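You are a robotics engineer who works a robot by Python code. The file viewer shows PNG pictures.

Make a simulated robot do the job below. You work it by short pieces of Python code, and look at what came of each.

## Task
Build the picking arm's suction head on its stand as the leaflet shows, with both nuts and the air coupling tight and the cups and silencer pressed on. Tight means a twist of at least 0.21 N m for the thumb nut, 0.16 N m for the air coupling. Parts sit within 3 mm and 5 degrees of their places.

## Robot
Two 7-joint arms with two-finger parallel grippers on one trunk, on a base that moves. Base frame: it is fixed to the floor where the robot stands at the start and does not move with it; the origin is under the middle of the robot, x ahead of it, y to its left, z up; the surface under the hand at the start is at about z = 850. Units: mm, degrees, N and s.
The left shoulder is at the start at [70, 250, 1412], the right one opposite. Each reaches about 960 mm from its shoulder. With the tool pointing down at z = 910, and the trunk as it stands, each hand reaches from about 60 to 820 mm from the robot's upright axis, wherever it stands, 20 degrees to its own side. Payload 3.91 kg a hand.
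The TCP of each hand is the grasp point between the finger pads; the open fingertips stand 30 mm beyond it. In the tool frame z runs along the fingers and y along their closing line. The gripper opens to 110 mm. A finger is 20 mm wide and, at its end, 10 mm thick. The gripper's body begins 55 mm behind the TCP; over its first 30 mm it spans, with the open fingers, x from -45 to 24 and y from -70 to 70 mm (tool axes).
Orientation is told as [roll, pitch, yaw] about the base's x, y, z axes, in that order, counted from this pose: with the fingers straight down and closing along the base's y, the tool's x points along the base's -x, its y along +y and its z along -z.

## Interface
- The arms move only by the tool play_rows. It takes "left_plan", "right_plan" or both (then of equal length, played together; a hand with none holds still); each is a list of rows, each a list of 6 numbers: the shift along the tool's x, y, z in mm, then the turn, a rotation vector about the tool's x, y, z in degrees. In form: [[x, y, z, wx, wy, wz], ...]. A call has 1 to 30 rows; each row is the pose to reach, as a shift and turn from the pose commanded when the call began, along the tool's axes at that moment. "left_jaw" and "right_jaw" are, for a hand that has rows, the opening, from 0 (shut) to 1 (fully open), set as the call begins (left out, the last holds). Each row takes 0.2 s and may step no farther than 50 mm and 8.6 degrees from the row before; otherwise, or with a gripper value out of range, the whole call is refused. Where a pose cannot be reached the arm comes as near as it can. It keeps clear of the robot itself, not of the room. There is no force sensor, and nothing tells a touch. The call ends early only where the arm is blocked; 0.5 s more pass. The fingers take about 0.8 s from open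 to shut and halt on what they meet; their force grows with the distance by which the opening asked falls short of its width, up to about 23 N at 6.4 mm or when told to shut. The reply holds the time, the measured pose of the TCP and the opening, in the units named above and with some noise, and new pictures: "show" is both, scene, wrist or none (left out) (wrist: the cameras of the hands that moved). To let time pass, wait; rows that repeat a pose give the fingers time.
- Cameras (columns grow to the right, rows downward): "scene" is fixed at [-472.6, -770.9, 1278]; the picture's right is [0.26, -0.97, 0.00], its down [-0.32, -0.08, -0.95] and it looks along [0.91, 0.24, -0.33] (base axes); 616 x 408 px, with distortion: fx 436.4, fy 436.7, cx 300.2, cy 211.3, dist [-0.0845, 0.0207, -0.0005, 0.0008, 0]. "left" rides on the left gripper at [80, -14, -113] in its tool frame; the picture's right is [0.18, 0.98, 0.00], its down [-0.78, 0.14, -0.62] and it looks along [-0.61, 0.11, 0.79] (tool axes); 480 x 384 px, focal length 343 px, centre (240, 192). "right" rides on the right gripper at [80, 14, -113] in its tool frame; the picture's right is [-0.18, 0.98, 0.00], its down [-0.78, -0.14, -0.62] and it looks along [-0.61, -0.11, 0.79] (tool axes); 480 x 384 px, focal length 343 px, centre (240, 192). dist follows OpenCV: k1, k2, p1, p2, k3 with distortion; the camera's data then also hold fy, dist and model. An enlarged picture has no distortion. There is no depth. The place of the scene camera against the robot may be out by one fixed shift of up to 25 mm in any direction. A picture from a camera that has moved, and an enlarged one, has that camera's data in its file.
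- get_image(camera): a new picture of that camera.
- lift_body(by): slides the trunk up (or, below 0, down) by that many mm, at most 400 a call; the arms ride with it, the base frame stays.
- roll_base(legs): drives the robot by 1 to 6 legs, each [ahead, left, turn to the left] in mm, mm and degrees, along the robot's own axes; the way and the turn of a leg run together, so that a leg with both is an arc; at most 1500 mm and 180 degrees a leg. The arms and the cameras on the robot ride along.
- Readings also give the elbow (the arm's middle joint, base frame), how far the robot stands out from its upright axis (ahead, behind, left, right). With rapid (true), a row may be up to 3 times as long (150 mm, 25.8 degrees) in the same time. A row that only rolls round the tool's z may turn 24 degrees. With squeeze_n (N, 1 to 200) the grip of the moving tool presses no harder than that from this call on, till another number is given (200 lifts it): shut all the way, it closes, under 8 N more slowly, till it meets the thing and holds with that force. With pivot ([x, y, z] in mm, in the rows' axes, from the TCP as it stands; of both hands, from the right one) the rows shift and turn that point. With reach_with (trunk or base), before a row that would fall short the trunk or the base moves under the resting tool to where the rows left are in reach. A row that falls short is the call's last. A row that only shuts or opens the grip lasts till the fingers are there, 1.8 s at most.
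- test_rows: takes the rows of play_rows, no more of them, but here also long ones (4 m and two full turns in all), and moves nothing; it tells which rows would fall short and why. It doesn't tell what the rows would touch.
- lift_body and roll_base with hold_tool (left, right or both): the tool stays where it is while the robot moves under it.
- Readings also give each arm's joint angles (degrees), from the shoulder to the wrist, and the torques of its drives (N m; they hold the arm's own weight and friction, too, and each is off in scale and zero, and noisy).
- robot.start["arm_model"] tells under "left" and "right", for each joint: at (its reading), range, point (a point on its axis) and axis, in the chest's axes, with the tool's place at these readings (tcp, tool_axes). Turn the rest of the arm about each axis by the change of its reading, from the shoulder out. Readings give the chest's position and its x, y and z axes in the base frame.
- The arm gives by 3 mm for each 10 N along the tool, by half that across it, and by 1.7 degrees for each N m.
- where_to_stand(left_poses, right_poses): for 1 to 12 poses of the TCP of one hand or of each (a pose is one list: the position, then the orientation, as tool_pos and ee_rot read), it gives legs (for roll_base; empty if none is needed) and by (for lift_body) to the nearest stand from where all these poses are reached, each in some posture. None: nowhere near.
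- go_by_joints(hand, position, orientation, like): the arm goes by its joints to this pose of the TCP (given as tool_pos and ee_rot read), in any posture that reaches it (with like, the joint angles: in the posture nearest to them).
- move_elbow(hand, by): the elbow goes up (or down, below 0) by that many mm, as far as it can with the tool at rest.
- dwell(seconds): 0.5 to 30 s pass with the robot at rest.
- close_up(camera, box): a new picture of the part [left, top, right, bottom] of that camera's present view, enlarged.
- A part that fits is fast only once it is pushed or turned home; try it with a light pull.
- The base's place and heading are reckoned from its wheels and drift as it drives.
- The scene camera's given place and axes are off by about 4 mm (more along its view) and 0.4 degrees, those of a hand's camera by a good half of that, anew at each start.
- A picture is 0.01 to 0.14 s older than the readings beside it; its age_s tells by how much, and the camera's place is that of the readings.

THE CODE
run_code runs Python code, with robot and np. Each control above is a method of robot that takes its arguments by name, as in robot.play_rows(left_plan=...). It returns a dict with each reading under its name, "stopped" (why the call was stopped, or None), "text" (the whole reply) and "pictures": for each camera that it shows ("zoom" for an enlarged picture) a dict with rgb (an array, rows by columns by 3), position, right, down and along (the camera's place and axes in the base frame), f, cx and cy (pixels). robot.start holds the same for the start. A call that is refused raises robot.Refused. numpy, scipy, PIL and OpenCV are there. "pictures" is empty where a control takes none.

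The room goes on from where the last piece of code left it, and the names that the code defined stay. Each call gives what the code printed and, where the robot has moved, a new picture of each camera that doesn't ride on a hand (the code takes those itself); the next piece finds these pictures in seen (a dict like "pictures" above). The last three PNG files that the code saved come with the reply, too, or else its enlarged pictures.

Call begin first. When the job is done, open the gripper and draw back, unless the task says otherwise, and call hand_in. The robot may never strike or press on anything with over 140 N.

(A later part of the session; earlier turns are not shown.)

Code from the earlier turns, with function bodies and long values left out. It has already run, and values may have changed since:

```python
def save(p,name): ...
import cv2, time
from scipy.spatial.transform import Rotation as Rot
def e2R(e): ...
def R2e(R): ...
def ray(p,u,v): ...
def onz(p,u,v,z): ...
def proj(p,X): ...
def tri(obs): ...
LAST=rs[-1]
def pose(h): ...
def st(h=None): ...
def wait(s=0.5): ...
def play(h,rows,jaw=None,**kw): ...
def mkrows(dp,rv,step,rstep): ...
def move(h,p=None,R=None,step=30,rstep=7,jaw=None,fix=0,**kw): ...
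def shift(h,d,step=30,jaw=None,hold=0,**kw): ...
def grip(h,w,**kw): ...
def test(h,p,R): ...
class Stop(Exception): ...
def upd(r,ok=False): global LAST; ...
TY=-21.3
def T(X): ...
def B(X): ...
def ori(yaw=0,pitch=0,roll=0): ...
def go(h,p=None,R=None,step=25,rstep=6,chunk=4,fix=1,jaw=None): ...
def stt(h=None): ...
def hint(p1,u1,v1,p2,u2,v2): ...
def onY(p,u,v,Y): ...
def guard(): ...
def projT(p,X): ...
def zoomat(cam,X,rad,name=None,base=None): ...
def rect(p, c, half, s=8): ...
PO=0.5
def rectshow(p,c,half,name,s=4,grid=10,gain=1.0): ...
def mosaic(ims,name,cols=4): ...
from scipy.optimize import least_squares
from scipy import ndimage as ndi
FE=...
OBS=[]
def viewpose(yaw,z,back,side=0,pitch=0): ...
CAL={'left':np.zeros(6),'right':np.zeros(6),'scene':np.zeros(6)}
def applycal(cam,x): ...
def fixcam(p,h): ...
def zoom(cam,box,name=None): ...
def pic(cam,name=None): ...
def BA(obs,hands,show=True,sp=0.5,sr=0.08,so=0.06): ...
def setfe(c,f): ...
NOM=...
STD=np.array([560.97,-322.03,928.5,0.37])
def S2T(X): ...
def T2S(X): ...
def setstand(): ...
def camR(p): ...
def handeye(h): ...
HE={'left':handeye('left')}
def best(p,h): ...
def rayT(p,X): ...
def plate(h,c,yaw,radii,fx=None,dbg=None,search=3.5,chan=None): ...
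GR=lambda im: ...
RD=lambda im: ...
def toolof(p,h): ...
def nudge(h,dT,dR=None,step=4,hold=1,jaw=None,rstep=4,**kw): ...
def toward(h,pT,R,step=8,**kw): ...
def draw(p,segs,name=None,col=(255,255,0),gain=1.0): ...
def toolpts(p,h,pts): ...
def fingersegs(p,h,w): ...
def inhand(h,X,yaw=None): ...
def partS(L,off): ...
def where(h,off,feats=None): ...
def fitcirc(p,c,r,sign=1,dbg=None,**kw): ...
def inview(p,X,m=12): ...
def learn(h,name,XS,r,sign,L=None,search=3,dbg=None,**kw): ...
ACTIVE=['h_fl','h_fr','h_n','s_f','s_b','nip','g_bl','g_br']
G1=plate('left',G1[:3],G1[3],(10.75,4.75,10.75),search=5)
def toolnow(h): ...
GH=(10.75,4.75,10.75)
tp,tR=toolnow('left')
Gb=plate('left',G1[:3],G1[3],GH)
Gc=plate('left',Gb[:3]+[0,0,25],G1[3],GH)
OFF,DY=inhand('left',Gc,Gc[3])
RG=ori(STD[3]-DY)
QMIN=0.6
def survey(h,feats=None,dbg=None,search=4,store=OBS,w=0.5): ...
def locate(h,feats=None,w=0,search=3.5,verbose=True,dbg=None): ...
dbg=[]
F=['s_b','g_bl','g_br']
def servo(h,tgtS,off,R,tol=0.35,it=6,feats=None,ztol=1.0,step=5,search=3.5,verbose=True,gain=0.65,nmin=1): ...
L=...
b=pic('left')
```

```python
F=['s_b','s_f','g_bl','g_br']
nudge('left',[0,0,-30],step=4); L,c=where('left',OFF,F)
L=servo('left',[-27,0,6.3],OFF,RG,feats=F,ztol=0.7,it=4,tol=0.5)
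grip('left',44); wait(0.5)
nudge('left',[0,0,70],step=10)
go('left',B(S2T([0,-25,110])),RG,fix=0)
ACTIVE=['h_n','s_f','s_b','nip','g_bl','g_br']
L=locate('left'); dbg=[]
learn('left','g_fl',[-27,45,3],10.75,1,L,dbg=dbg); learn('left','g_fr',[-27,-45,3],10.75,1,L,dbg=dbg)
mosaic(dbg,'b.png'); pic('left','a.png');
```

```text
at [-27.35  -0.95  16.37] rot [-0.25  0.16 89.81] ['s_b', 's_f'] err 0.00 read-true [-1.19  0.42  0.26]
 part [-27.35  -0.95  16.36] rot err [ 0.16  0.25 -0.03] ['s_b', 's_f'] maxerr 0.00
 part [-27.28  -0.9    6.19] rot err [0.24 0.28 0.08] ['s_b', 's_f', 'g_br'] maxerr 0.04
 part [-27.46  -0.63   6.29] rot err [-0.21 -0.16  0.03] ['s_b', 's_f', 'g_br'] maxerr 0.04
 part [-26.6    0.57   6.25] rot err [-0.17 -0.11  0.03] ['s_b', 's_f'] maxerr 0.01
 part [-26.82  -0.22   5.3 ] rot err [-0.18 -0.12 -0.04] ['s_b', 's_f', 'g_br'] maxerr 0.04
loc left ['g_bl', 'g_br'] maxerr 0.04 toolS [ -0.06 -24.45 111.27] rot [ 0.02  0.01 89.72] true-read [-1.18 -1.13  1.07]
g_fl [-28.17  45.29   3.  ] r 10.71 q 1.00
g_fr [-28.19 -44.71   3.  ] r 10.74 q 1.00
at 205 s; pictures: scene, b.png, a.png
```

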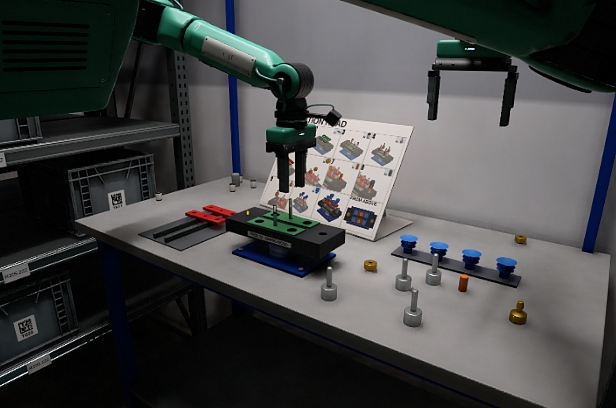

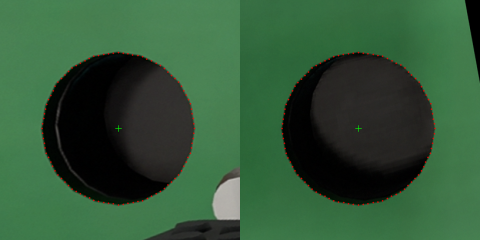

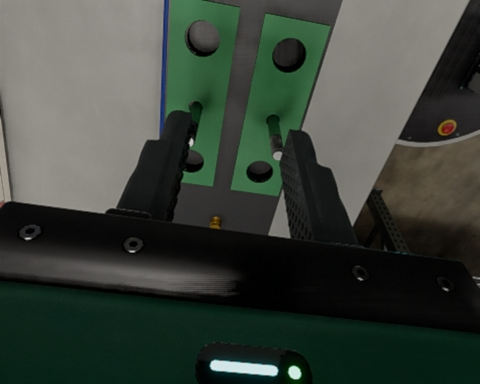

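```python
go('left',*viewpose(0,1045,15,10),fix=0)
ACTIVE=['h_n','s_f','s_b','nip']
L=locate('left')
for k in ('g_fl','g_fr','g_bl','g_br'): learn('left',k,NOM[k][:3],10.75,1,L)
ACTIVE=['h_n','s_f','s_b','nip','g_bl','g_br','g_fl','g_fr']
L0=locate('left'); acc=np.zeros(3)
def tst(d,step,hold=1):
    global acc
    nudge('left',d,step=step,hold=hold); acc=acc+d; L=locate('left',verbose=False,feats=['s_f','nip','g_bl','g_fr'])
    print(d,step,'err',L['pT']-L0['pT']-acc,'rot',Rot.from_matrix(L['R']@L0['R'].T).as_rotvec(degrees=True))
for i in range(3):
    tst(np.array([0,0,10.]),3); tst(np.array([0,0,-10.]),3)
for i in range(6): tst(np.array([0,0,0.2]),3)
for i in range(3): tst(np.array([0,0,-3.]),0.2)
```

```text
loc left ['h_n', 's_f', 's_b', 'nip'] maxerr 0.01 toolS [-19.37  11.09 117.33] rot [ 0.21 -0.02 -0.09] true-read [ 0.13 -0.51  0.93]
g_fl [-26.9  45.    3. ] r 10.75 q 1.00
g_fr [-26.84 -44.99   3.  ] r 10.78 q 1.00
g_bl [27.88 44.69  3.  ] r 10.73 q 0.88
g_br [ 28.15 -45.37   3.  ] r 10.74 q 0.76
loc left ['h_n', 's_f', 's_b', 'nip', 'g_bl', 'g_br', 'g_fl', 'g_fr'] maxerr 0.01 toolS [-19.37  11.09 117.33] rot [ 0.21 -0.02 -0.09] true-read [ 0.13 -0.51  0.93]
[ 0.  0. 10.] 3 err [-0.13 -0.32  0.04] rot [ 0.01 -0.06  0.05]
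[  0.   0. -10.] 3 err [-0.67 -0.24  1.36] rot [ 0.03 -0.08  0.08]
[ 0.  0. 10.] 3 err [-0.43  0.31  0.65] rot [ 0.1  -0.02  0.08]
[  0.   0. -10.] 3 err [-0.51  0.3   1.08] rot [0.06 0.03 0.07]
[ 0.  0. 10.] 3 err [-0.8  -0.05 -0.19] rot [ 0.07 -0.11  0.09]
[  0.   0. -10.] 3 err [-0.29  0.13  1.3 ] rot [0.05 0.04 0.06]
[0.  0.  0.2] 3 err [-0.15  0.22  1.14] rot [0.05 0.03 0.07]
[0.  0.  0.2] 3 err [-0.16  0.24  0.95] rot [0.05 0.03 0.07]
[0.  0.  0.2] 3 err [-0.17  0.23  0.72] rot [0.06 0.03 0.07]
[0.  0.  0.2] 3 err [-0.19  0.23  0.54] rot [0.05 0.03 0.06]
[0.  0.  0.2] 3 err [0.14 0.   1.4 ] rot [ 0.01 -0.08  0.07]
[0.  0.  0.2] 3 err [0.31 0.07 1.25] rot [-0.01  0.    0.05]
[ 0.  0. -3.] 0.2 err [-0.94 -0.69  0.21] rot [0.05 0.04 0.06]
[ 0.  0. -3.] 0.2 err [-0.08 -0.16  1.14] rot [0.01 0.05 0.05]
[ 0.  0. -3.] 0.2 err [ 0.39 -0.14  1.5 ] rot [0.02 0.02 0.05]
at 230 s; pictures: scene, 936_zoom.png, 937_zoom.png, 938_zoom.png
```

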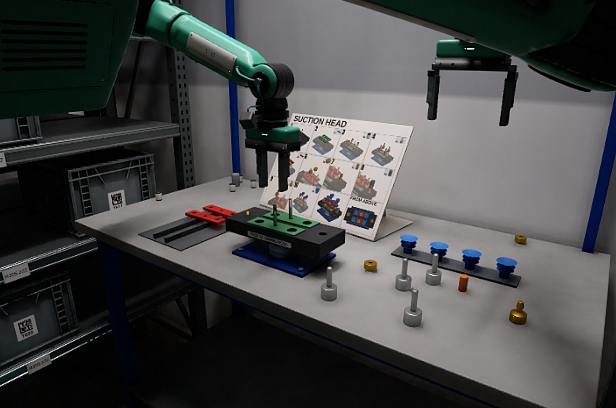

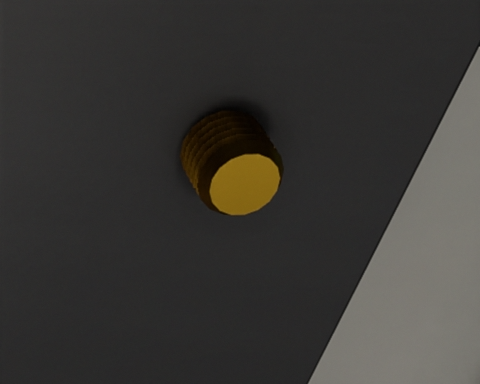

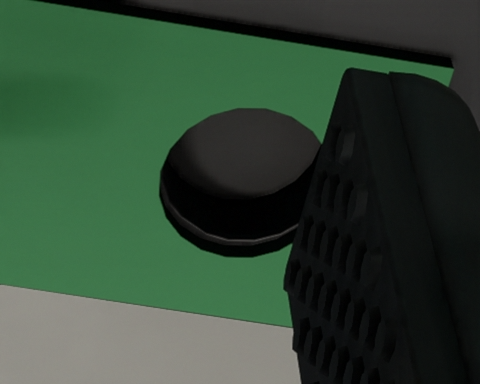

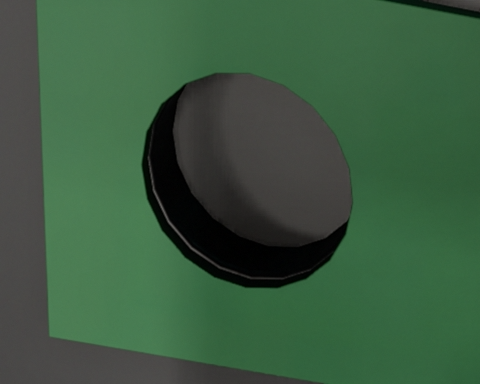

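```python
def baseT():
    x,y,a=LAST['robot x, y, heading']; return np.r_[T([x,y]),a-TY]
def drive_to(X,Y,**kw):
    b=baseT(); a=np.radians(b[2]); d=np.array([X,Y])-b[:2]
    return upd(robot.roll_base(legs=[[float(np.cos(a)*d[0]+np.sin(a)*d[1]),float(-np.sin(a)*d[0]+np.cos(a)*d[1]),0]],**kw))
def turn_by(a,**kw): return upd(robot.roll_base(legs=[[0,0,float(a)]],**kw))
go('left',B([560,-280,1100]),ori(0),fix=0)
go('left',B([660,-170,1120]),ori(0),fix=0)
go('right',B([600,-600,1200]),ori(0),chunk=2,fix=0); stt()
drive_to(60,-250,hold_tool='both'); stt(); print(baseT()); guard()
for i in range(3):
    turn_by(-15,hold_tool='both'); stt(); print(baseT()); guard()
```

```text
left T [ 660.62 -169.83 1121.4 ] [-0.1 -0.1  0.2] w 43.6 q [93.0, 25.4, -109.9, 84.6, -85.6, 71.5, -122.2] elbT [ 450.  116. 1427.]
right T [ 598.52 -598.58 1200.3 ] [ 0.2  0.2 -0.3] w 110.0 q [62.1, 50.8, -55.4, 102.6, 75.4, -105.1, 45.4] elbT [ 329. -836. 1303.]
left T [ 659.83 -171.11 1120.8 ] [ 0.  -0.2  0.2] w 43.6 q [94.2, 23.1, -111.3, 91.6, -86.8, 70.0, -113.0] elbT [ 496.  143. 1437.]
right T [ 597.62 -599.03 1199.7 ] [ 0.1  0.2 -0.2] w 110.0 q [58.6, 59.9, -53.8, 109.8, 78.3, -102.6, 44.4] elbT [ 318. -838. 1317.]
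[  58.94 -248.35    0.6 ]
left T [ 658.44 -168.64 1120.5 ] [-0.3 -0.1  0.3] w 43.6 q [97.3, 44.5, -115.8, 105.2, -90.5, 68.4, -105.5] elbT [ 541.  159. 1449.]
right T [ 599.06 -595.57 1200.7 ] [-0.2  0.1 -0.1] w 110.0 q [66.2, 36.4, -60.2, 97.2, 72.0, -106.6, 38.8] elbT [ 304. -805. 1294.]
[  56.8  -253.05  -14.5 ]
left T [ 659.55 -164.88 1121.  ] [-0.3  0.   0.4] w 43.6 q [100.5, 68.1, -119.8, 116.5, -95.6, 69.9, -102.0] elbT [ 558.  172. 1443.]
right T [ 601.11 -592.84 1200.6 ] [-0.1  0.4  0.2] w 110.0 q [71.5, 15.0, -66.1, 81.7, 68.8, -105.4, 30.6] elbT [ 279. -760. 1306.]
[  52.94 -249.19  -29.3 ]
left T [ 659.59 -164.44 1121.2 ] [-0.3  0.3  0.7] w 43.6 q [100.3, 95.0, -118.1, 125.0, -101.3, 75.6, -103.6] elbT [ 546.  178. 1408.]
right T [ 600.41 -592.69 1200.5 ] [-0.1  0.5  0.3] w 110.0 q [75.6, -5.9, -70.7, 63.5, 67.5, -101.7, 20.3] elbT [ 250. -701. 1327.]
[  51.26 -254.25  -43.9 ]
at 245 s; pictures: scene
```

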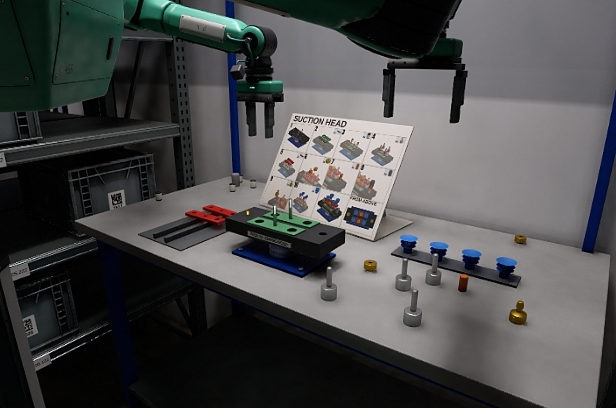

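```python
upd(robot.lift_body(by=-130,hold_tool='both')); stt(); guard(); print(LAST['chest position'])
for X in ([950,215,895],[945,120,895],[921,184,920]):
    for pit in (0,-15): print(X,pit,test('left',B(X),ori(25,pit)))
go('left',B([720,40,1060]),ori(20),chunk=2,fix=0); stt('left')
go('left',B([830,130,1010]),ori(20),chunk=2,fix=0); stt('left')
p=pic('left','a.png'); pz=best(zoomat('left',[915,165,870],70,'b.png'),'left')
rectshow(pz,[915,165,876],(80,80),'c.png',s=5,grid=20)
```

```text
left T [ 659.11 -164.3  1121.5 ] [-0.3  0.2  0.7] w 43.6 q [111.0, 97.2, -105.2, 127.5, -88.6, 95.7, -104.6] elbT [ 539.  185. 1272.]
right T [ 600.54 -592.74 1200.9 ] [-0.2  0.5  0.5] w 110.0 q [85.8, -7.9, -64.6, 61.2, 73.0, -110.7, 20.7] elbT [ 265. -700. 1273.]
[-34.6, -256.1, 1288.9]
[950, 215, 895] 0 left hand would fall short: row 1 (row 1: joint 7 at its end (1 is at the shoulder); short by 9.0 mm and 0.0 degrees; the last pose is in reach with the trunk moved by -50.0 mm; with reach_with the robot looks for a place from which the rows are in reach)
[950, 215, 895] -15 every row is in reach
[945, 120, 895] 0 every row is in reach
[945, 120, 895] -15 every row is in reach
[921, 184, 920] 0 every row is in reach
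[921, 184, 920] -15 every row is in reach
left T [ 723.39   41.08 1057.5 ] [-0.1 -0.3 20. ] w 43.6 q [107.7, 118.3, -105.9, 111.4, -98.1, 92.4, -121.8] elbT [ 416.  255. 1234.]
left T [ 830.73  130.8  1011.8 ] [-0.1  0.1 20. ] w 43.6 q [107.0, 109.1, -111.4, 82.6, -94.7, 83.8, -141.2] elbT [ 471.  230. 1243.]
at 256 s; pictures: scene, a.png, b.png, c.png
```

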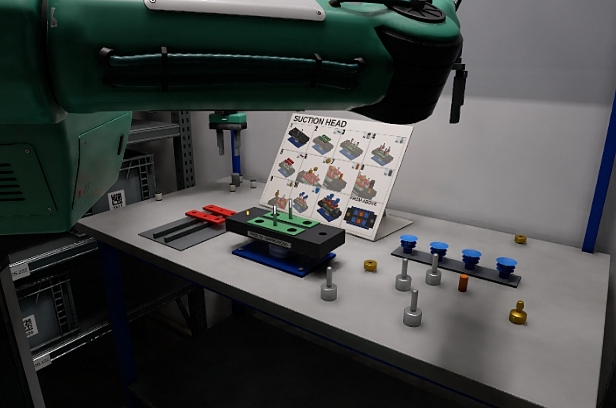

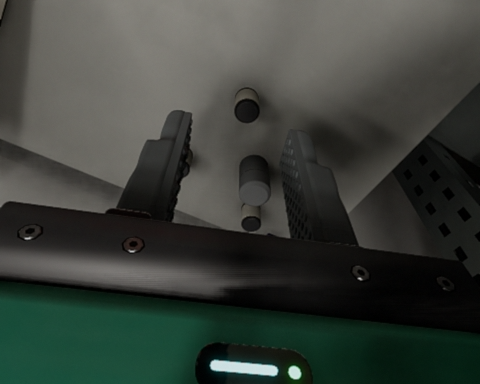

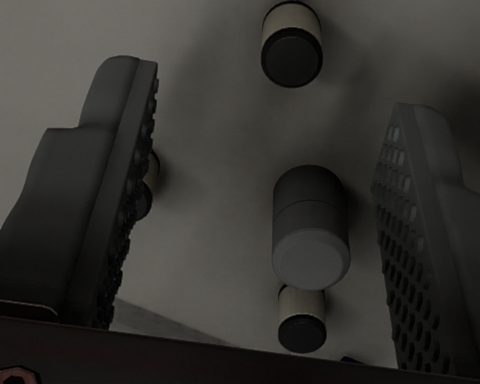

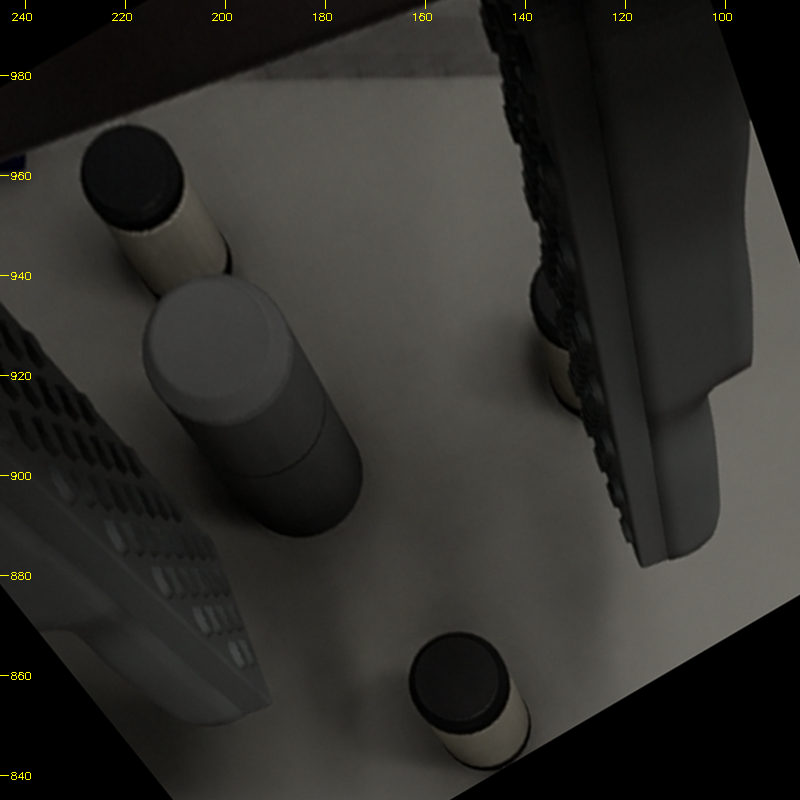

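```python
upd(robot.move_elbow(hand='left',by=120)); stt('left')
go('left',B([850,135,950]),ori(60),chunk=2,fix=0); stt('left')
pA=best(zoomat('left',[858,152,866],24,'a.png'),'left')
pAall=best(pic('left'),'left')
rectshow(pA,[858,152,876],(22,22),'b.png',s=14,grid=5,gain=2.5)
zs=zoom('scene',[215,160,275,200],'c.png')
```

```text
left T [ 830.64  131.3  1011.4 ] [-0.1  0.  20.1] w 43.6 q [42.2, 108.0, -73.9, 82.5, -70.9, 62.4, -144.0] elbT [ 500.  203. 1368.]
left T [849.86 133.21 950.  ] [ 0.   0.2 59.7] w 43.6 q [37.4, 101.3, -74.9, 75.1, -68.8, 57.7, -107.2] elbT [ 533.  189. 1337.]
at 262 s; pictures: scene, a.png, b.png, c.png
```

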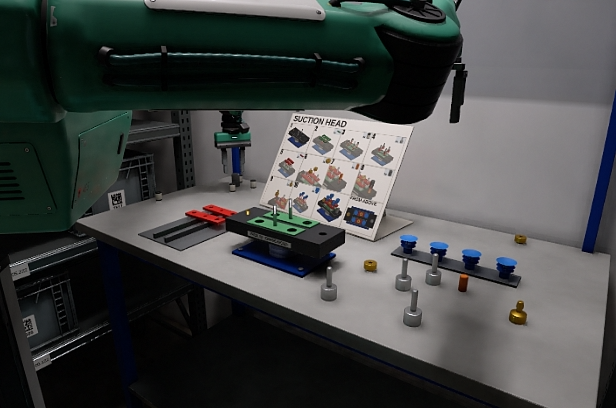

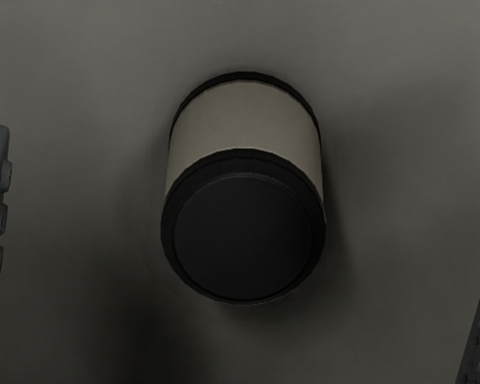

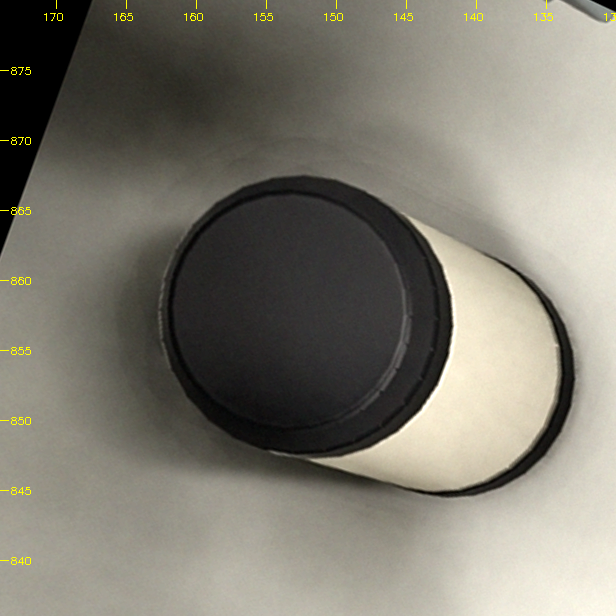

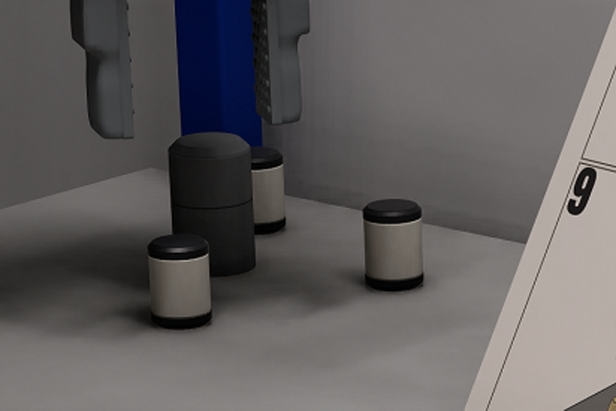

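```python
def revpts(model,X,ax,camT):
    """sample points (table frame) and outward directions of a turned part"""
    ax=np.array(ax,float); ax/=np.linalg.norm(ax); v=camT-X; e1=v-(v@ax)*ax; D=np.linalg.norm(e1); e1/=D; e2=np.cross(ax,e1)
    P=[];Tn=[];O=[];pol=[];idx=[]
    for i,m in enumerate(model):
        if m[0]=='c':
            _,r,z,(a0,a1),pl=m; n=int(max(8,abs(a1-a0)/5)); a=np.radians(np.linspace(a0,a1,n))[:,None]
            o=np.cos(a)*e1+np.sin(a)*e2; P.append(X+z*ax+r*o); O.append(o); Tn.append(-np.sin(a)*e1+np.cos(a)*e2); pol+=[pl]*n; idx+=[i]*n
        else:
            _,r,z0,z1,pl=m; n=10
            for sg in (1,-1):
                a=sg*np.arccos(min(r/D,0.99)); o=np.cos(a)*e1+np.sin(a)*e2
                P.append(X+np.linspace(z0,z1,n)[:,None]*ax+r*o); O.append(np.tile(o,(n,1))); Tn.append(np.tile(ax,(n,1))); pol+=[pl]*n; idx+=[i]*n
    return np.vstack(P),np.vstack(Tn),np.vstack(O),np.array(pol),np.array(idx)
def gradimg(p,chan=None,sig=1.2):
    im=np.asarray(p['rgb']).astype(float); g=im.mean(2) if chan is None else chan(im)
    g=ndi.gaussian_filter(np.sqrt(np.maximum(g,0)+10),sig); gy,gx=np.gradient(g); return gx,gy
def fitrev(ps,mf,x0,sd,search=3.0,chan=None,dbg=None,gain=2.0,wins=(0.8,0.5,0.3),thr=0.03,verbose=True):
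    """x=[x,y,z,tiltX,tiltY,shape...]; sd: prior sigmas (0=fixed); mf(shape)->model"""
    ps=ps if isinstance(ps,list) else [ps]
    x0=np.array(x0,float); sd=np.array(sd,float); fr=sd>0; x=x0.copy()
    G=[gradimg(p,chan) for p in ps]; cams=[T(p['position']) for p in ps]
    def pts(x,i): return revpts(mf(x[5:]),x[:3],[np.tan(np.radians(x[3])),np.tan(np.radians(x[4])),1],cams[i])
    def geo(x,i):
        P,Tn,O,pol,idx=pts(x,i); p=ps[i]; uv=projT(p,P)-PO; t=projT(p,P+0.1*Tn)-PO-uv; o=projT(p,P+0.1*O)-PO-uv
        n=np.stack([-t[:,1],t[:,0]],1); n/=np.linalg.norm(n,axis=1)[:,None]; n*=np.sign((n*o).sum(1))[:,None]
        return uv,n,pol,idx,p['f']/((B(x[:3])-p['position'])@p['along'])
    def resp(i,uv,n,pol,Gi=None):
        gx,gy=Gi or G[i]; v=ndi.map_coordinates(gx,[uv[...,1],uv[...,0]],order=1)*n[...,0]+ndi.map_coordinates(gy,[uv[...,1],uv[...,0]],order=1)*n[...,1]
        return np.where(pol==0,np.abs(v),v*pol)
    if search>0:
        o=np.arange(-search,search+.01,0.3); D=np.stack(np.meshgrid(o,o,indexing='ij'),-1).reshape(-1,2); sc=np.zeros(len(D))
        for i,p in enumerate(ps):
            uv,n,pol,idx,k=geo(x,i); P=pts(x,i)[0]; Gs=tuple(ndi.gaussian_filter(g,max(0.5,0.2*k)) for g in G[i])
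            UV=projT(p,P[None]+np.c_[D,np.zeros(len(D))][:,None])-PO
            v=resp(i,UV,n[None],pol[None],Gs); sc+=(np.sign(v)*np.sqrt(np.abs(v))).mean(1)
        x[:2]+=D[sc.argmax()]
    for w in wins:
        E=[]
        for i in range(len(ps)):
            uv,n,pol,idx,k=geo(x,i); t=np.arange(-w*k,w*k+.01,0.25)
            v=resp(i,uv[:,None]+t[None,:,None]*n[:,None],n[:,None],pol[:,None]); j=v.argmax(1)
            ok=(v.max(1)>thr)&(j>0)&(j<len(t)-1); E.append((uv+t[j][:,None]*n,n,ok,k,idx))
        def rs(x): return [(((projT(ps[i],pts(x,i)[0])-PO-e)*n).sum(1)/k) for i,(e,n,ok,k,idx) in enumerate(E)]
        def f(y):
            xx=x0.copy(); xx[fr]=y
            r=np.concatenate([r_[e[2]] for r_,e in zip(rs(xx),E)])/0.1
            return np.r_[np.sign(r)*np.sqrt(np.log1p(r*r)),(y-x0[fr])/sd[fr]*2]
        x[fr]=least_squares(f,x[fr]).x
    R_=rs(x); good=np.concatenate([(np.abs(r_)<0.15)&e[2] for r_,e in zip(R_,E)]); idx=np.concatenate([e[4] for e in E])
    q=np.array([good[idx==j].mean() for j in range(idx.max()+1)])
    if dbg is not None:
        for i,p in enumerate(ps):
            im=np.clip(np.asarray(p['rgb'])*gain,0,255).astype(np.uint8).copy(); uv=geo(x,i)[0]
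            for u_,g_ in zip(uv,(np.abs(R_[i])<0.15)&E[i][2]): cv2.circle(im,(int(round(u_[0])),int(round(u_[1]))),1,(0,255,0) if g_ else (255,0,0),-1)
            dbg.append(im)
    if verbose: print('fit',x,'q',q)
    return x,q
# filter, origin at its foot; shape: r, H
def mfil(s):
    r,H,zc,zd,ze=s
    return [('c',r,H-1.5,(100,260),1),('c',r,zc,(-75,75),1),('c',r,zd,(-70,70),-1),('c',r,ze,(-70,70),1),('c',r-1.5,H,(-180,180),0),('s',r,6,H-6,0)]
dbg=[]; x,q=fitrev(pA,mfil,[857.3,152.3,850.4,0,0,9.85,27,23.5,4,1.5],[3,3,0,0,0,.5,2,2,2,0],dbg=dbg,wins=(1.2,0.8,0.5,0.3)); mosaic(dbg,'a.png')
```

```text
fit [857.34 152.17 850.4    0.     0.     9.74  27.82  23.84   4.44   1.5 ] q [0.44 1.   1.   1.   0.72 0.8 ]
at 262 s; pictures: a.png
```

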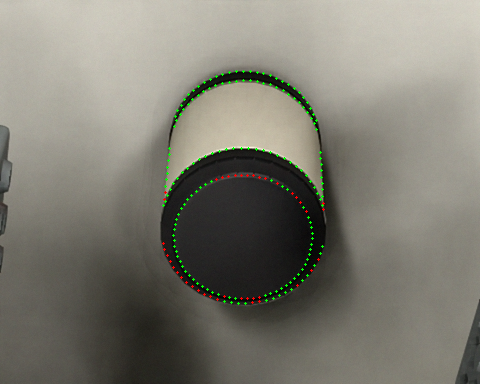

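```python
ZT=850.4
FIL=dict(m=lambda s:[('c',9.85,26.4,(110,250),1),('c',9.8,23.85,(-70,70),1),('c',9.75,4.4,(-65,65),-1),('c',9.8,1.5,(-65,65),1),('c',8.3,27.9,(-180,180),0),('s',9.72,6,16,0)],H=28,r=9.85,view=22)
def look(h,P,X,sd=(3,3,0,0,0),search=3,fx=None,dbg=None,tilt=(0,0),verbose=True,**kw):
    fx=fx or (lambda p:best(p,h))
    z=fx(zoomat(h,np.array(X[:3])+[0,0,P['H']/2],P['view']+search))
    x,q=fitrev(z,P['m'],list(X[:3])+list(tilt),sd,search=search,dbg=dbg,chan=P.get('chan'),verbose=False,**kw)
    tp,tR=toolof(z,h)
    if verbose: print('look',x,'q',q,'rel',x[:3]-tp)
    return x,q,tp,tR
def pick(h,P,X,yaw,zg,opening,dbg=None,sq=20,hover=8,pitch=0,search=4,lift=30,qmin=0.45):
    """zg: height of the fingertips over the part's foot"""
    R=ori(yaw,pitch); back=-T(R[:,2])*30
    X=np.array(X[:3],float)
    go(h,B(X+[0,0,P['H']+hover]+back),R,chunk=2,fix=0,jaw=opening/110,step=20)
    x,q,tp,tR=look(h,P,X,search=search,dbg=dbg)
    if q.mean()<qmin: raise Stop('poor fit')
    e=x[:3]+[0,0,P['H']+hover]+back-tp
    if np.hypot(*e[:2])>1.5:
        nudge(h,e,R@tR.T); x,q,tp,tR=look(h,P,x,search=2)
    nudge(h,x[:3]+[0,0,zg]+back-tp,R@tR.T,step=5)
    x,q,tp,tR=look(h,P,x,search=2); e=x[:3]+[0,0,zg]+back-tp
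    if np.hypot(*e[:2])>0.9:
        nudge(h,e*0.7); x,q,tp,tR=look(h,P,x,search=2)
    grip(h,0,squeeze_n=sq); wait(0.5); print('width',LAST[h+'_width'])
    x,q,tp,tR=look(h,P,x,sd=(3,3,0.7,0,0),search=2,dbg=dbg); off=tR.T@B(x[:3]-tp); ax=tR.T@np.array([0,0,1.])
    nudge(h,[0,0,lift],step=8)
    off2,ax2=held(h,P,off,ax,dbg=dbg)
    return off,ax,off2,ax2
def held(h,P,off,ax,dbg=None,sd=(1,1,0.5,0.7,0.7),search=1.5):
    tp,tR=toolnow(h); a=T(tR@ax); t=np.degrees(np.arctan(a[:2]/a[2]))
    x,q,tp,tR=look(h,P,tp+T(tR@off),sd=sd,search=search,dbg=dbg,tilt=t,verbose=False)
    a=np.array([np.tan(np.radians(x[3])),np.tan(np.radians(x[4])),1]); a/=np.linalg.norm(a)
    o=tR.T@B(x[:3]-tp); a=tR.T@B(a); print('held off',o,'was',off,'tilt',np.degrees(a[:2]),'q',q)
    return o,a
dbg=[]; off,ax,OFF,AX=pick('left',FIL,[857.3,152.2,ZT],60,17,32,dbg=dbg); stt('left'); mosaic(dbg,'a.png',3)
zs=zoom('scene',[205,150,275,197],'c.png')
```

```text
look [856.72 152.06 850.4    0.     0.  ] q [0.61 0.96 1.   1.   0.65 0.95] rel [  0.33  -0.01 -67.66]
look [857.18 152.56 850.4    0.     0.  ] q [0.36 0.93 1.   1.   0.56 0.95] rel [ -0.38  -0.13 -46.54]
width 18.7
look [857.82 152.69 851.03   0.     0.  ] q [0.57 0.46 1.   1.   0.4  0.75] rel [  0.41   0.45 -47.08]
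held off [-0.4  -0.19 46.89] was [-0.53 -0.18 47.08] tilt [-0.42 -0.02] q [0.46 0.89 1.   1.   0.44 0.85]
left T [857.71 153.02 926.9 ] [ 0.2 -0.2 60.2] w 18.5 q [35.9, 98.6, -76.5, 69.7, -66.3, 55.7, -110.9] elbT [ 545.  182. 1321.]
at 267 s; pictures: scene, a.png, c.png
```

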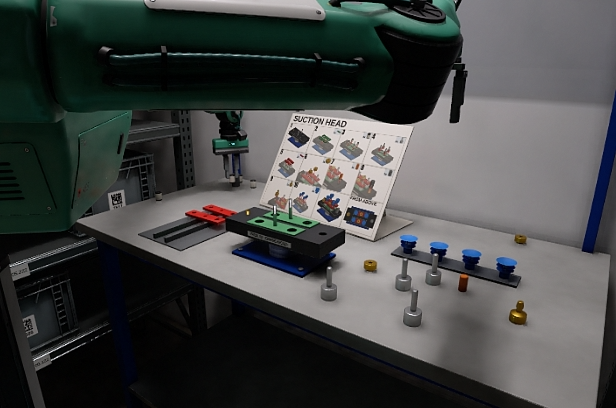

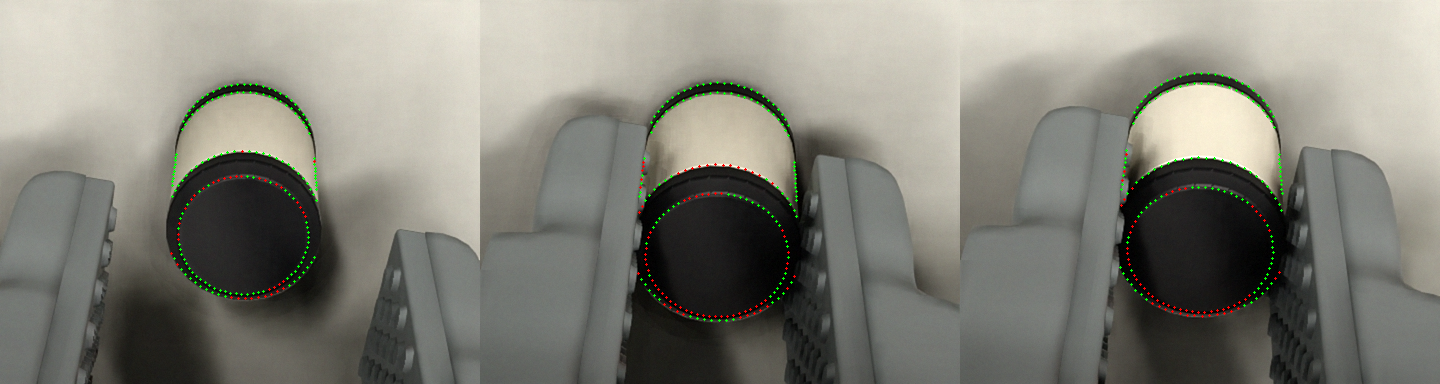

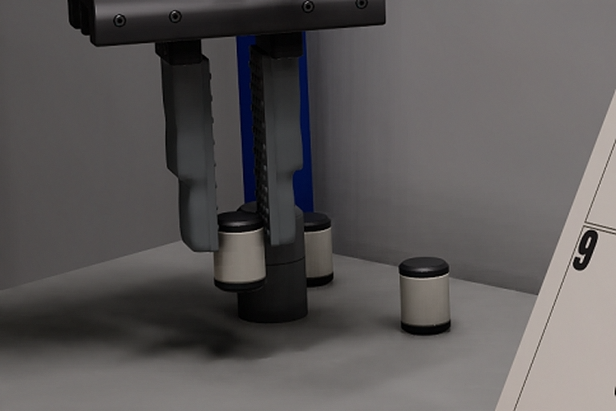

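```python
def reanchor(h,search=9):
    global STD
    wait(0.5); o=survey(h,ACTIVE,store=None,search=search,w=0)
    ks=list(o); A=np.array([NOM[k][:2] for k in ks]); Bm=np.array([o[k]['c'][:2] for k in ks])
    d=np.median(Bm-np.array([FE[k][:2] for k in ks]),0); STD[:2]+=d; setstand()
    for it in range(2):
        L=locate(h,verbose=False)
        p=pic(h); pb=best(p,h); dyaw=L['x'][5]
        # stand centre as seen from the (averaged) reported camera pose
        Xc=L['RC'].T@(B(STD[:3])-L['P']); Xn=T(pb['position']+camR(p)@Xc)
        STD[:2]=Xn[:2]; STD[3]-=dyaw; setstand()
    print('STD',STD,'z seen',Xn[2],L['keys'],'err %.2f'%L['err'].max())
go('left',B([780,100,1030]),ori(45),chunk=2,fix=0); stt('left')
go('left',B([700,-60,1060]),ori(20),chunk=2,fix=0); stt('left')
go('left',B([600,-230,1060]),ori(0),chunk=2,fix=0); stt('left')
go('left',*viewpose(0,1055,15,0),chunk=2,fix=0); stt('left')
pic('left','a.png'); reanchor('left')
```

```text
left T [ 780.31  102.12 1029.4 ] [ 0.1  0.3 45. ] w 18.6 q [39.1, 114.9, -72.5, 95.7, -71.1, 59.1, -112.2] elbT [ 472.  209. 1406.]
left T [ 698.24  -59.31 1058.4 ] [-0.2 -0.2 19.8] w 18.6 q [37.6, 113.6, -58.7, 120.0, -82.5, 64.6, -105.7] elbT [ 482.  206. 1405.]
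left T [ 598.66 -230.59 1061.8 ] [-0.1  0.2  0.2] w 18.6 q [36.9, 86.0, -41.0, 134.7, -95.2, 89.2, -88.6] elbT [ 583.  143. 1256.]
left T [ 542.47 -321.3  1055.4 ] [ 0.1 -0.1  0.2] w 18.6 q [45.5, 62.6, -46.8, 135.6, -102.2, 104.9, -71.8] elbT [ 631.   29. 1157.]
STD [ 561.65 -313.94  928.5     1.23] z seen 927.8077373411896 ['h_n', 's_f', 's_b', 'nip', 'g_bl', 'g_br', 'g_fl', 'g_fr'] err 0.05
at 279 s; pictures: scene, a.png
```

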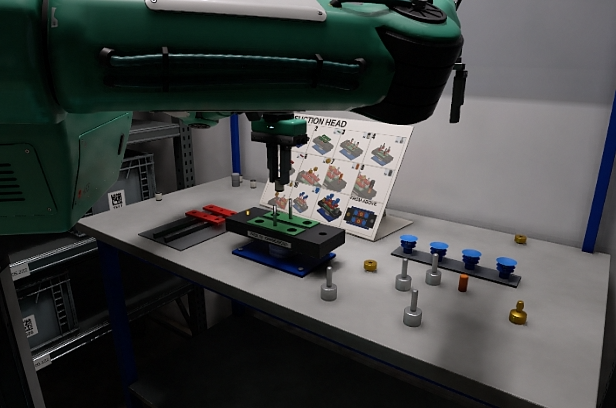

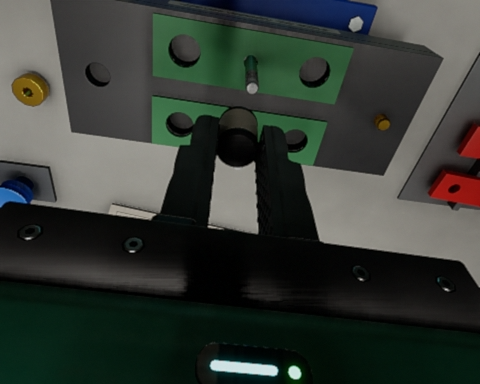

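```python
dbg=[]; L=locate('left',dbg=dbg); print(L['err']); mosaic(dbg,'b.png')
zoomat('left',S2T([27,0,50]),25,'a.png')
upd(robot.move_elbow(hand='left',by=230)); stt('left')
```

```text
loc left ['h_n', 's_f', 's_b', 'nip', 'g_bl', 'g_br', 'g_fl', 'g_fr'] maxerr 0.09 toolS [-19.68  -6.94 126.9 ] rot [ 0.12 -0.03 -1.03] true-read [-0.39  0.41  0.1 ]
[0.01 0.   0.09 0.02 0.   0.01 0.03 0.01]
left T [ 542.83 -321.69 1055.  ] [0.2 0.  0.2] w 18.6 q [122.0, 62.2, -134.2, 135.6, -90.8, 69.4, -67.9] elbT [ 645.    7. 1382.]
at 282 s; pictures: scene, b.png, a.png
```

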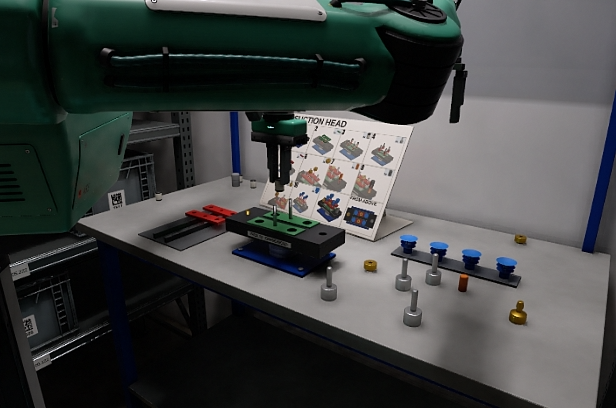

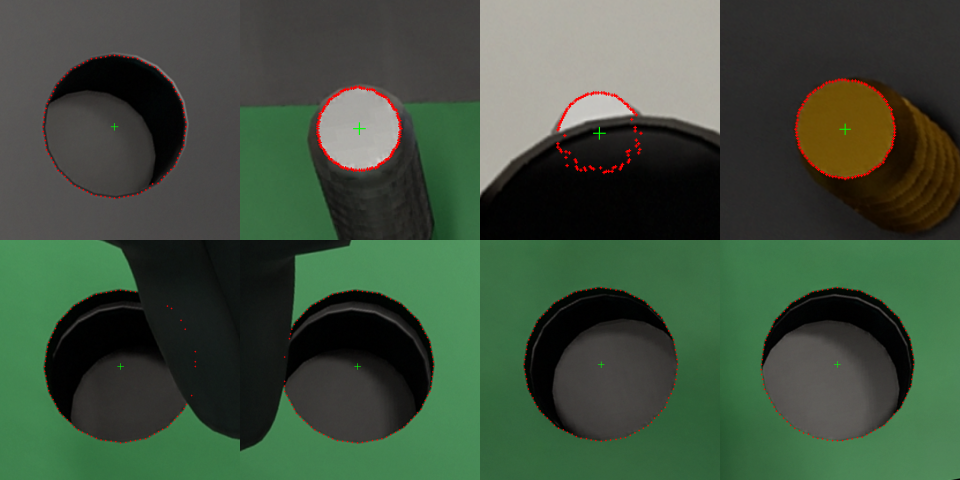

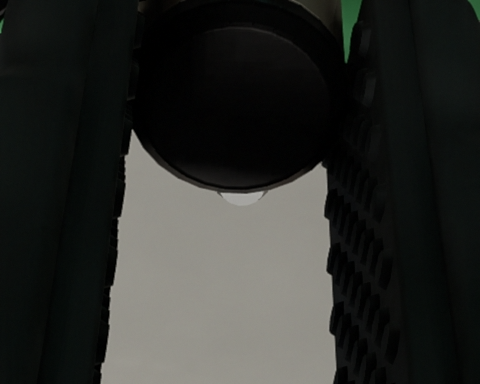

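```python
def upright(yaw,ax,pitch=0):
    R=ori(yaw+STD[3],pitch); a=R@ax; v=np.cross(a,[0,0,1.]); return Rot.from_rotvec(v).as_matrix()@R
def hover(h,tgtS,off,R,**kw):
    return go(h,B(S2T(tgtS))-R@off,R,fix=0,**kw)
def descend(h,tgt,z,off,feats,step=2.5,c=None):
    if c is None: L,c=where(h,off,feats)
    e=S2T([tgt[0],tgt[1],z])-S2T(c); e[:2]*=0.6
    nudge(h,e,step=step); return where(h,off,feats)
R=upright(0,AX); tg=[27.5,-45.2]
hover('left',tg+[60],OFF,R); hover('left',tg+[14],OFF,R)
F=['h_n','s_f','s_b','g_bl','g_fl','g_fr']
OFF,AX=held('left',FIL,OFF,AX)
L=servo('left',tg+[5],OFF,R,feats=F,tol=0.5,it=4)
zoomat('left',S2T(tg+[8]),22,'a.png')
L,c=descend('left',tg,-3,OFF,F,c=L['c'])
o2,a2=held('left',FIL,OFF,AX)
zoomat('left',S2T(tg+[8]),22,'b.png');
```

```text
held off [-0.24 -0.23 46.56] was [-0.4  -0.19 46.89] tilt [-0.3  -0.02] q [0.75 0.89 0.96 0.5  0.56 0.75]
 part [ 26.68 -44.67  14.97] rot err [ 0.08  0.13 -0.28] ['h_n', 's_f', 'g_bl', 'g_fl'] maxerr 0.02
 part [ 27.93 -44.8    4.26] rot err [ 0.08  0.14 -0.29] ['h_n', 's_f', 'g_bl', 'g_fl'] maxerr 0.02
 part [ 27.03 -45.44   5.51] rot err [ 0.1   0.17 -0.29] ['h_n', 's_f', 's_b', 'g_bl', 'g_fl'] maxerr 0.24
 part [ 28.13 -45.5    4.61] rot err [ 0.09  0.16 -0.27] ['h_n', 's_f', 'g_bl', 'g_fl'] maxerr 0.03
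 part [ 28.09 -45.53   4.8 ] rot err [ 0.09  0.16 -0.28] ['h_n', 's_f', 's_b', 'g_bl', 'g_fl'] maxerr 0.22
 at [ 27.27 -44.64  -2.73] rot [-0.11 -0.48  0.26] ['h_n', 's_f', 's_b', 'g_bl', 'g_fl'] err 0.22 read-true [ 0.44 -0.49 -0.33]
held off [-0.19 -0.12 46.56] was [-0.24 -0.23 46.56] tilt [-0.39 -0.22] q [0.82 0.93 0.23 0.19 0.5  0.85]
at 287 s; pictures: scene, a.png, b.png
```

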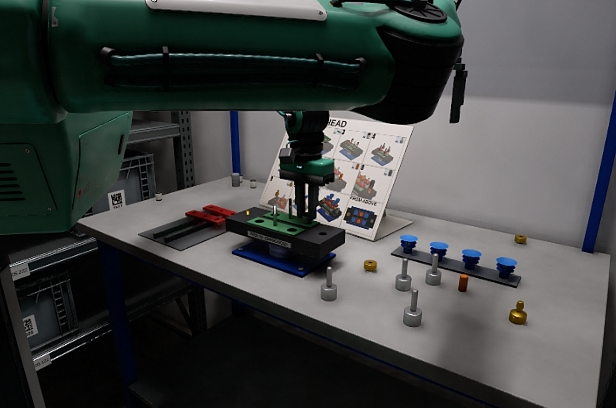

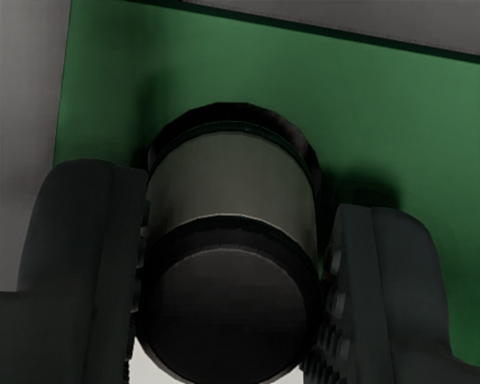

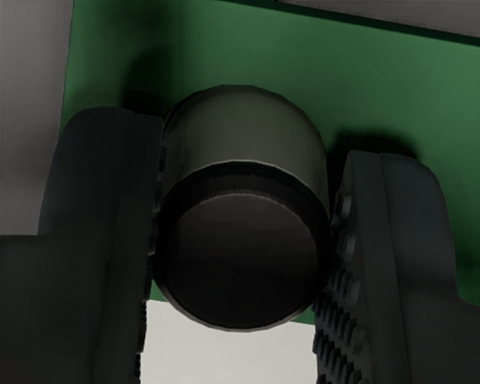

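```python
import inspect
def locate(h,feats=None,w=0,search=3.5,verbose=True,dbg=None):
    obs=[]; survey(h,feats or ACTIVE,store=obs,w=w,search=search,dbg=dbg)
    while True:
        if len(obs)<1: raise Stop('no features')
        P0,RC0=applycal(obs[0]['cam'],CAL[h])
        X=np.array([B(FE[o['k']][:3]) for o in obs]); XY=np.array([o['xy'] for o in obs])
        ra=np.array([o['r']/o['H'] for o in obs]); rn=np.array([FE[o['k']][3] for o in obs]); wq=np.array([1 if o['q']>0.85 else 0.4 for o in obs])
        wq=wq*np.array([WF.get(o['k'][0],1) for o in obs])
        def res(x):
            d=(X-P0-x[:3])@(Rot.from_rotvec(x[3:],degrees=True).as_matrix()@RC0); return d[:,:2]-XY*d[:,2:]
        pr=[2.0,2.0,0.9]+[0.08]*3
        s=least_squares(lambda x:np.r_[(res(x)*wq[:,None]).ravel()/0.05,wq*(ra*(P0[2]+x[2]-X[:,2])-rn)/0.035,x/pr],np.zeros(6),loss='soft_l1',f_scale=2)
        x=s.x; e=np.linalg.norm(res(x),axis=1)
        if e.max()>0.15 and len(obs)>2: obs.pop(int(e.argmax())); continue
        break
    dR=Rot.from_rotvec(x[3:],degrees=True).as_matrix()
    def fix(p):
        q=dict(p); q['position']=p['position']+x[:3]; q['right'],q['down'],q['along']=(dR@camR(p)).T; return q
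    L=dict(fix=fix,x=x,n=len(obs),err=e,keys=[o['k'] for o in obs],P=P0+x[:3],RC=dR@RC0)
    L['R']=L['RC']@HE[h][1].T; L['p']=L['P']-L['R']@HE[h][0]; L['pT']=T(L['p'])
    if verbose: print('loc',h,L['keys'],'maxerr %.2f'%e.max(),'toolS',T2S(L['pT']),'rot',R2e(L['R'])-[0,0,TY+STD[3]],'true-read',L['pT']-T(pose(h)[0]))
    return L
WF={'g':0.6}
L,c=descend('left',[27.2,-45.1],-10,OFF,F)
grip('left',25); wait(0.5)
nudge('left',[0,0,30],step=6)
L=locate('left',F); dbg=[]
FILT=dict(FIL); FILT['m']=lambda s:[('c',9.85,26.4,(110,250),1),('c',9.8,23.85,(-70,70),1),('c',8.3,27.9,(-180,180),0),('s',9.72,15,23,0)]
x,q,_,_=look('left',FILT,S2T([27,-45,-10]),sd=(2,2,1,0,0),fx=L['fix'],dbg=dbg,search=2); print(T2S(x[:3])); mosaic(dbg,'a.png')
zs=zoom('scene',[250,180,340,240],'c.png')
```

```text
at [ 27.29 -44.63  -2.74] rot [-0.1  -0.51  0.26] ['h_n', 's_f', 'g_bl', 'g_fl'] err 0.08 read-true [ 0.45 -0.48 -0.32]
 at [ 27.31 -44.47  -9.24] rot [-0.16 -0.63  0.27] ['h_n', 's_f', 'g_bl', 'g_fr'] err 0.07 read-true [ 0.71 -0.3   0.58]
loc left ['h_n', 's_f', 'g_bl', 'g_fl'] maxerr 0.05 toolS [ 25.92 -45.06  66.71] rot [-0.2  -0.53  0.25] true-read [-0.7   0.23  0.11]
look [ 590.21 -357.68  918.42    0.      0.  ] q [0.57 0.96 0.6  0.55] rel [  1.68   0.75 -76.78]
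[ 27.62 -44.34 -10.08]
at 291 s; pictures: scene, a.png, c.png
```

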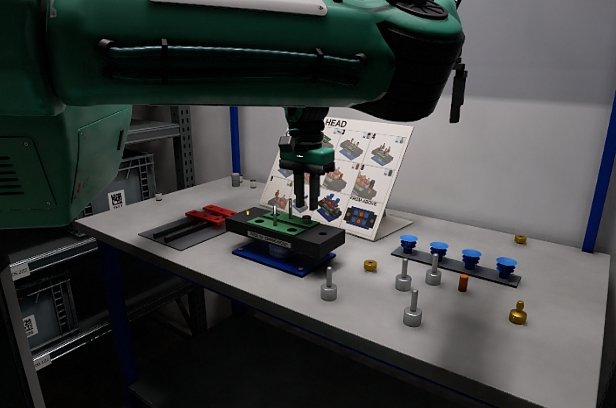

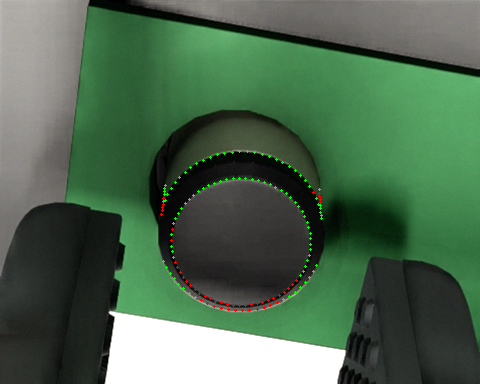

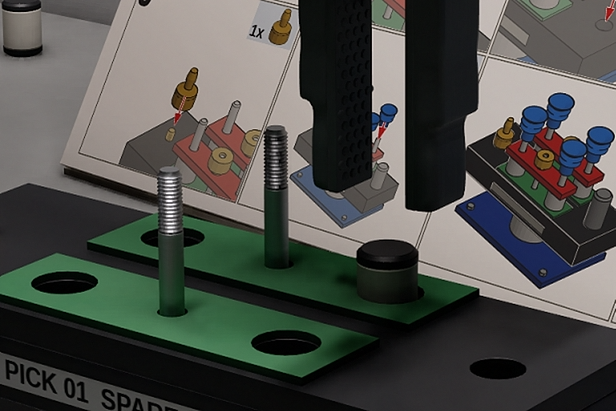

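```python
def path(h,pts,chunk=2,**kw):
    for p_ in pts:
        go(h,B(p_[:3]),ori(*p_[3:]),chunk=chunk,fix=0,**kw); kw.pop('jaw',None)
        print(p_,'elb',T(LAST[h+'_elbow']).round(),'q',np.round(LAST[h+'_joint angles']).tolist())
nudge('left',[0,0,50],step=15)
path('left',[(620,-220,1050,10),(720,-50,1050,30),(820,100,1020,35,-10),(880,140,970,35,-20)],jaw=0.6)
p=best(pic('left','a.png'),'left')
pz=best(zoomat('left',[965,210,870],75,'b.png'),'left')
rectshow(p,[960,190,ZT],(100,140),'c.png',s=3.5,grid=20,gain=2)
```

```text
(620, -220, 1050, 10) elb [ 582.  146. 1293.] q [107.0, 88.0, -116.0, 132.0, -96.0, 83.0, -82.0]
(720, -50, 1050, 30) elb [ 473.  229. 1248.] q [106.0, 109.0, -109.0, 116.0, -96.0, 89.0, -98.0]
(820, 100, 1020, 35, -10) elb [ 455.  242. 1242.] q [108.0, 112.0, -112.0, 94.0, -106.0, 80.0, -116.0]
(880, 140, 970, 35, -20) elb [ 485.  223. 1252.] q [104.0, 106.0, -118.0, 84.0, -111.0, 64.0, -115.0]
at 303 s; pictures: scene, a.png, b.png, c.png
```

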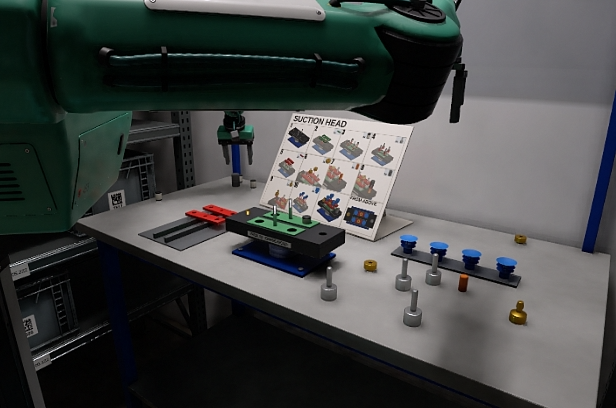

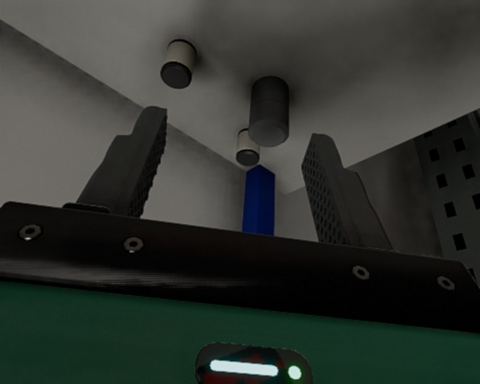

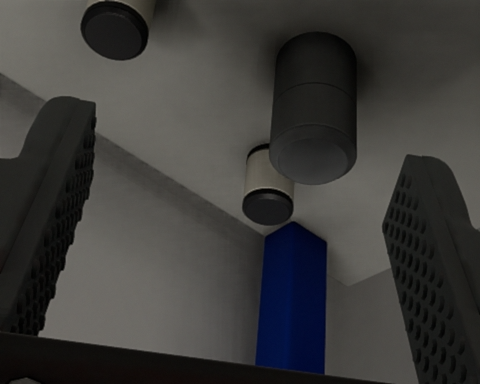

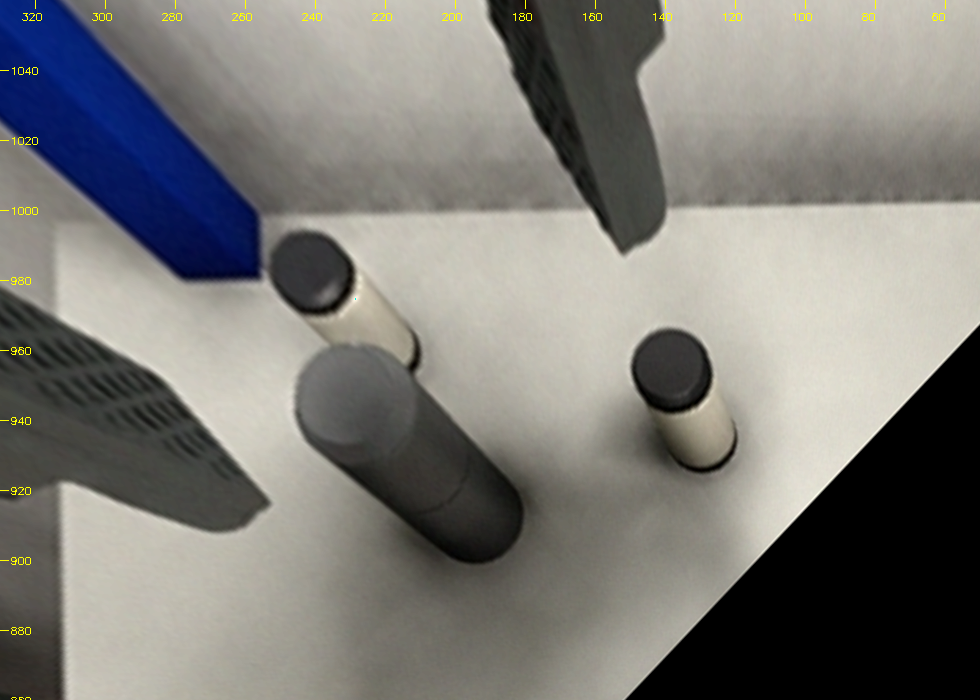

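```python
dbg=[]; off,ax,OFF,AX=pick('left',FIL,[934.5,129,ZT],25,18,32,dbg=dbg,pitch=-15,hover=10); stt('left'); mosaic(dbg,'a.png',3)
zs=zoom('scene',[205,140,285,193],'c.png')
```

```text
look [933.87 128.15 850.4    0.     0.  ] q [0.79 1.   0.12 0.27 0.46 0.6 ] rel [  6.11   1.95 -65.33]
look [933.24 127.74 850.4    0.     0.  ] q [0.5  1.   0.42 0.85 0.58 1.  ] rel [  5.82   2.74 -65.49]
look [933.57 128.86 850.4    0.     0.  ] q [0.54 1.   0.   0.19 0.71 0.5 ] rel [  8.     3.87 -46.86]
look [933.44 127.68 850.4    0.     0.  ] q [0.71 1.   0.15 0.62 0.83 1.  ] rel [  5.8    3.43 -46.33]
width 19.0
look [933.92 126.99 851.48   0.     0.  ] q [0.57 0.5  0.54 0.62 0.61 0.9 ] rel [  5.7    2.3  -45.57]
held off [ 5.74 -0.54 46.04] was [ 5.87 -0.46 45.61] tilt [-15.28   0.73] q [0.86 0.86 0.38 0.88 0.83 0.9 ]
left T [929.19 126.04 927.4 ] [  0.3 -15.   25.1] w 19.0 q [98.9, 93.7, -127.2, 67.6, -91.5, 52.9, -132.7] elbT [ 552.  175. 1277.]
at 311 s; pictures: scene, a.png, c.png
```

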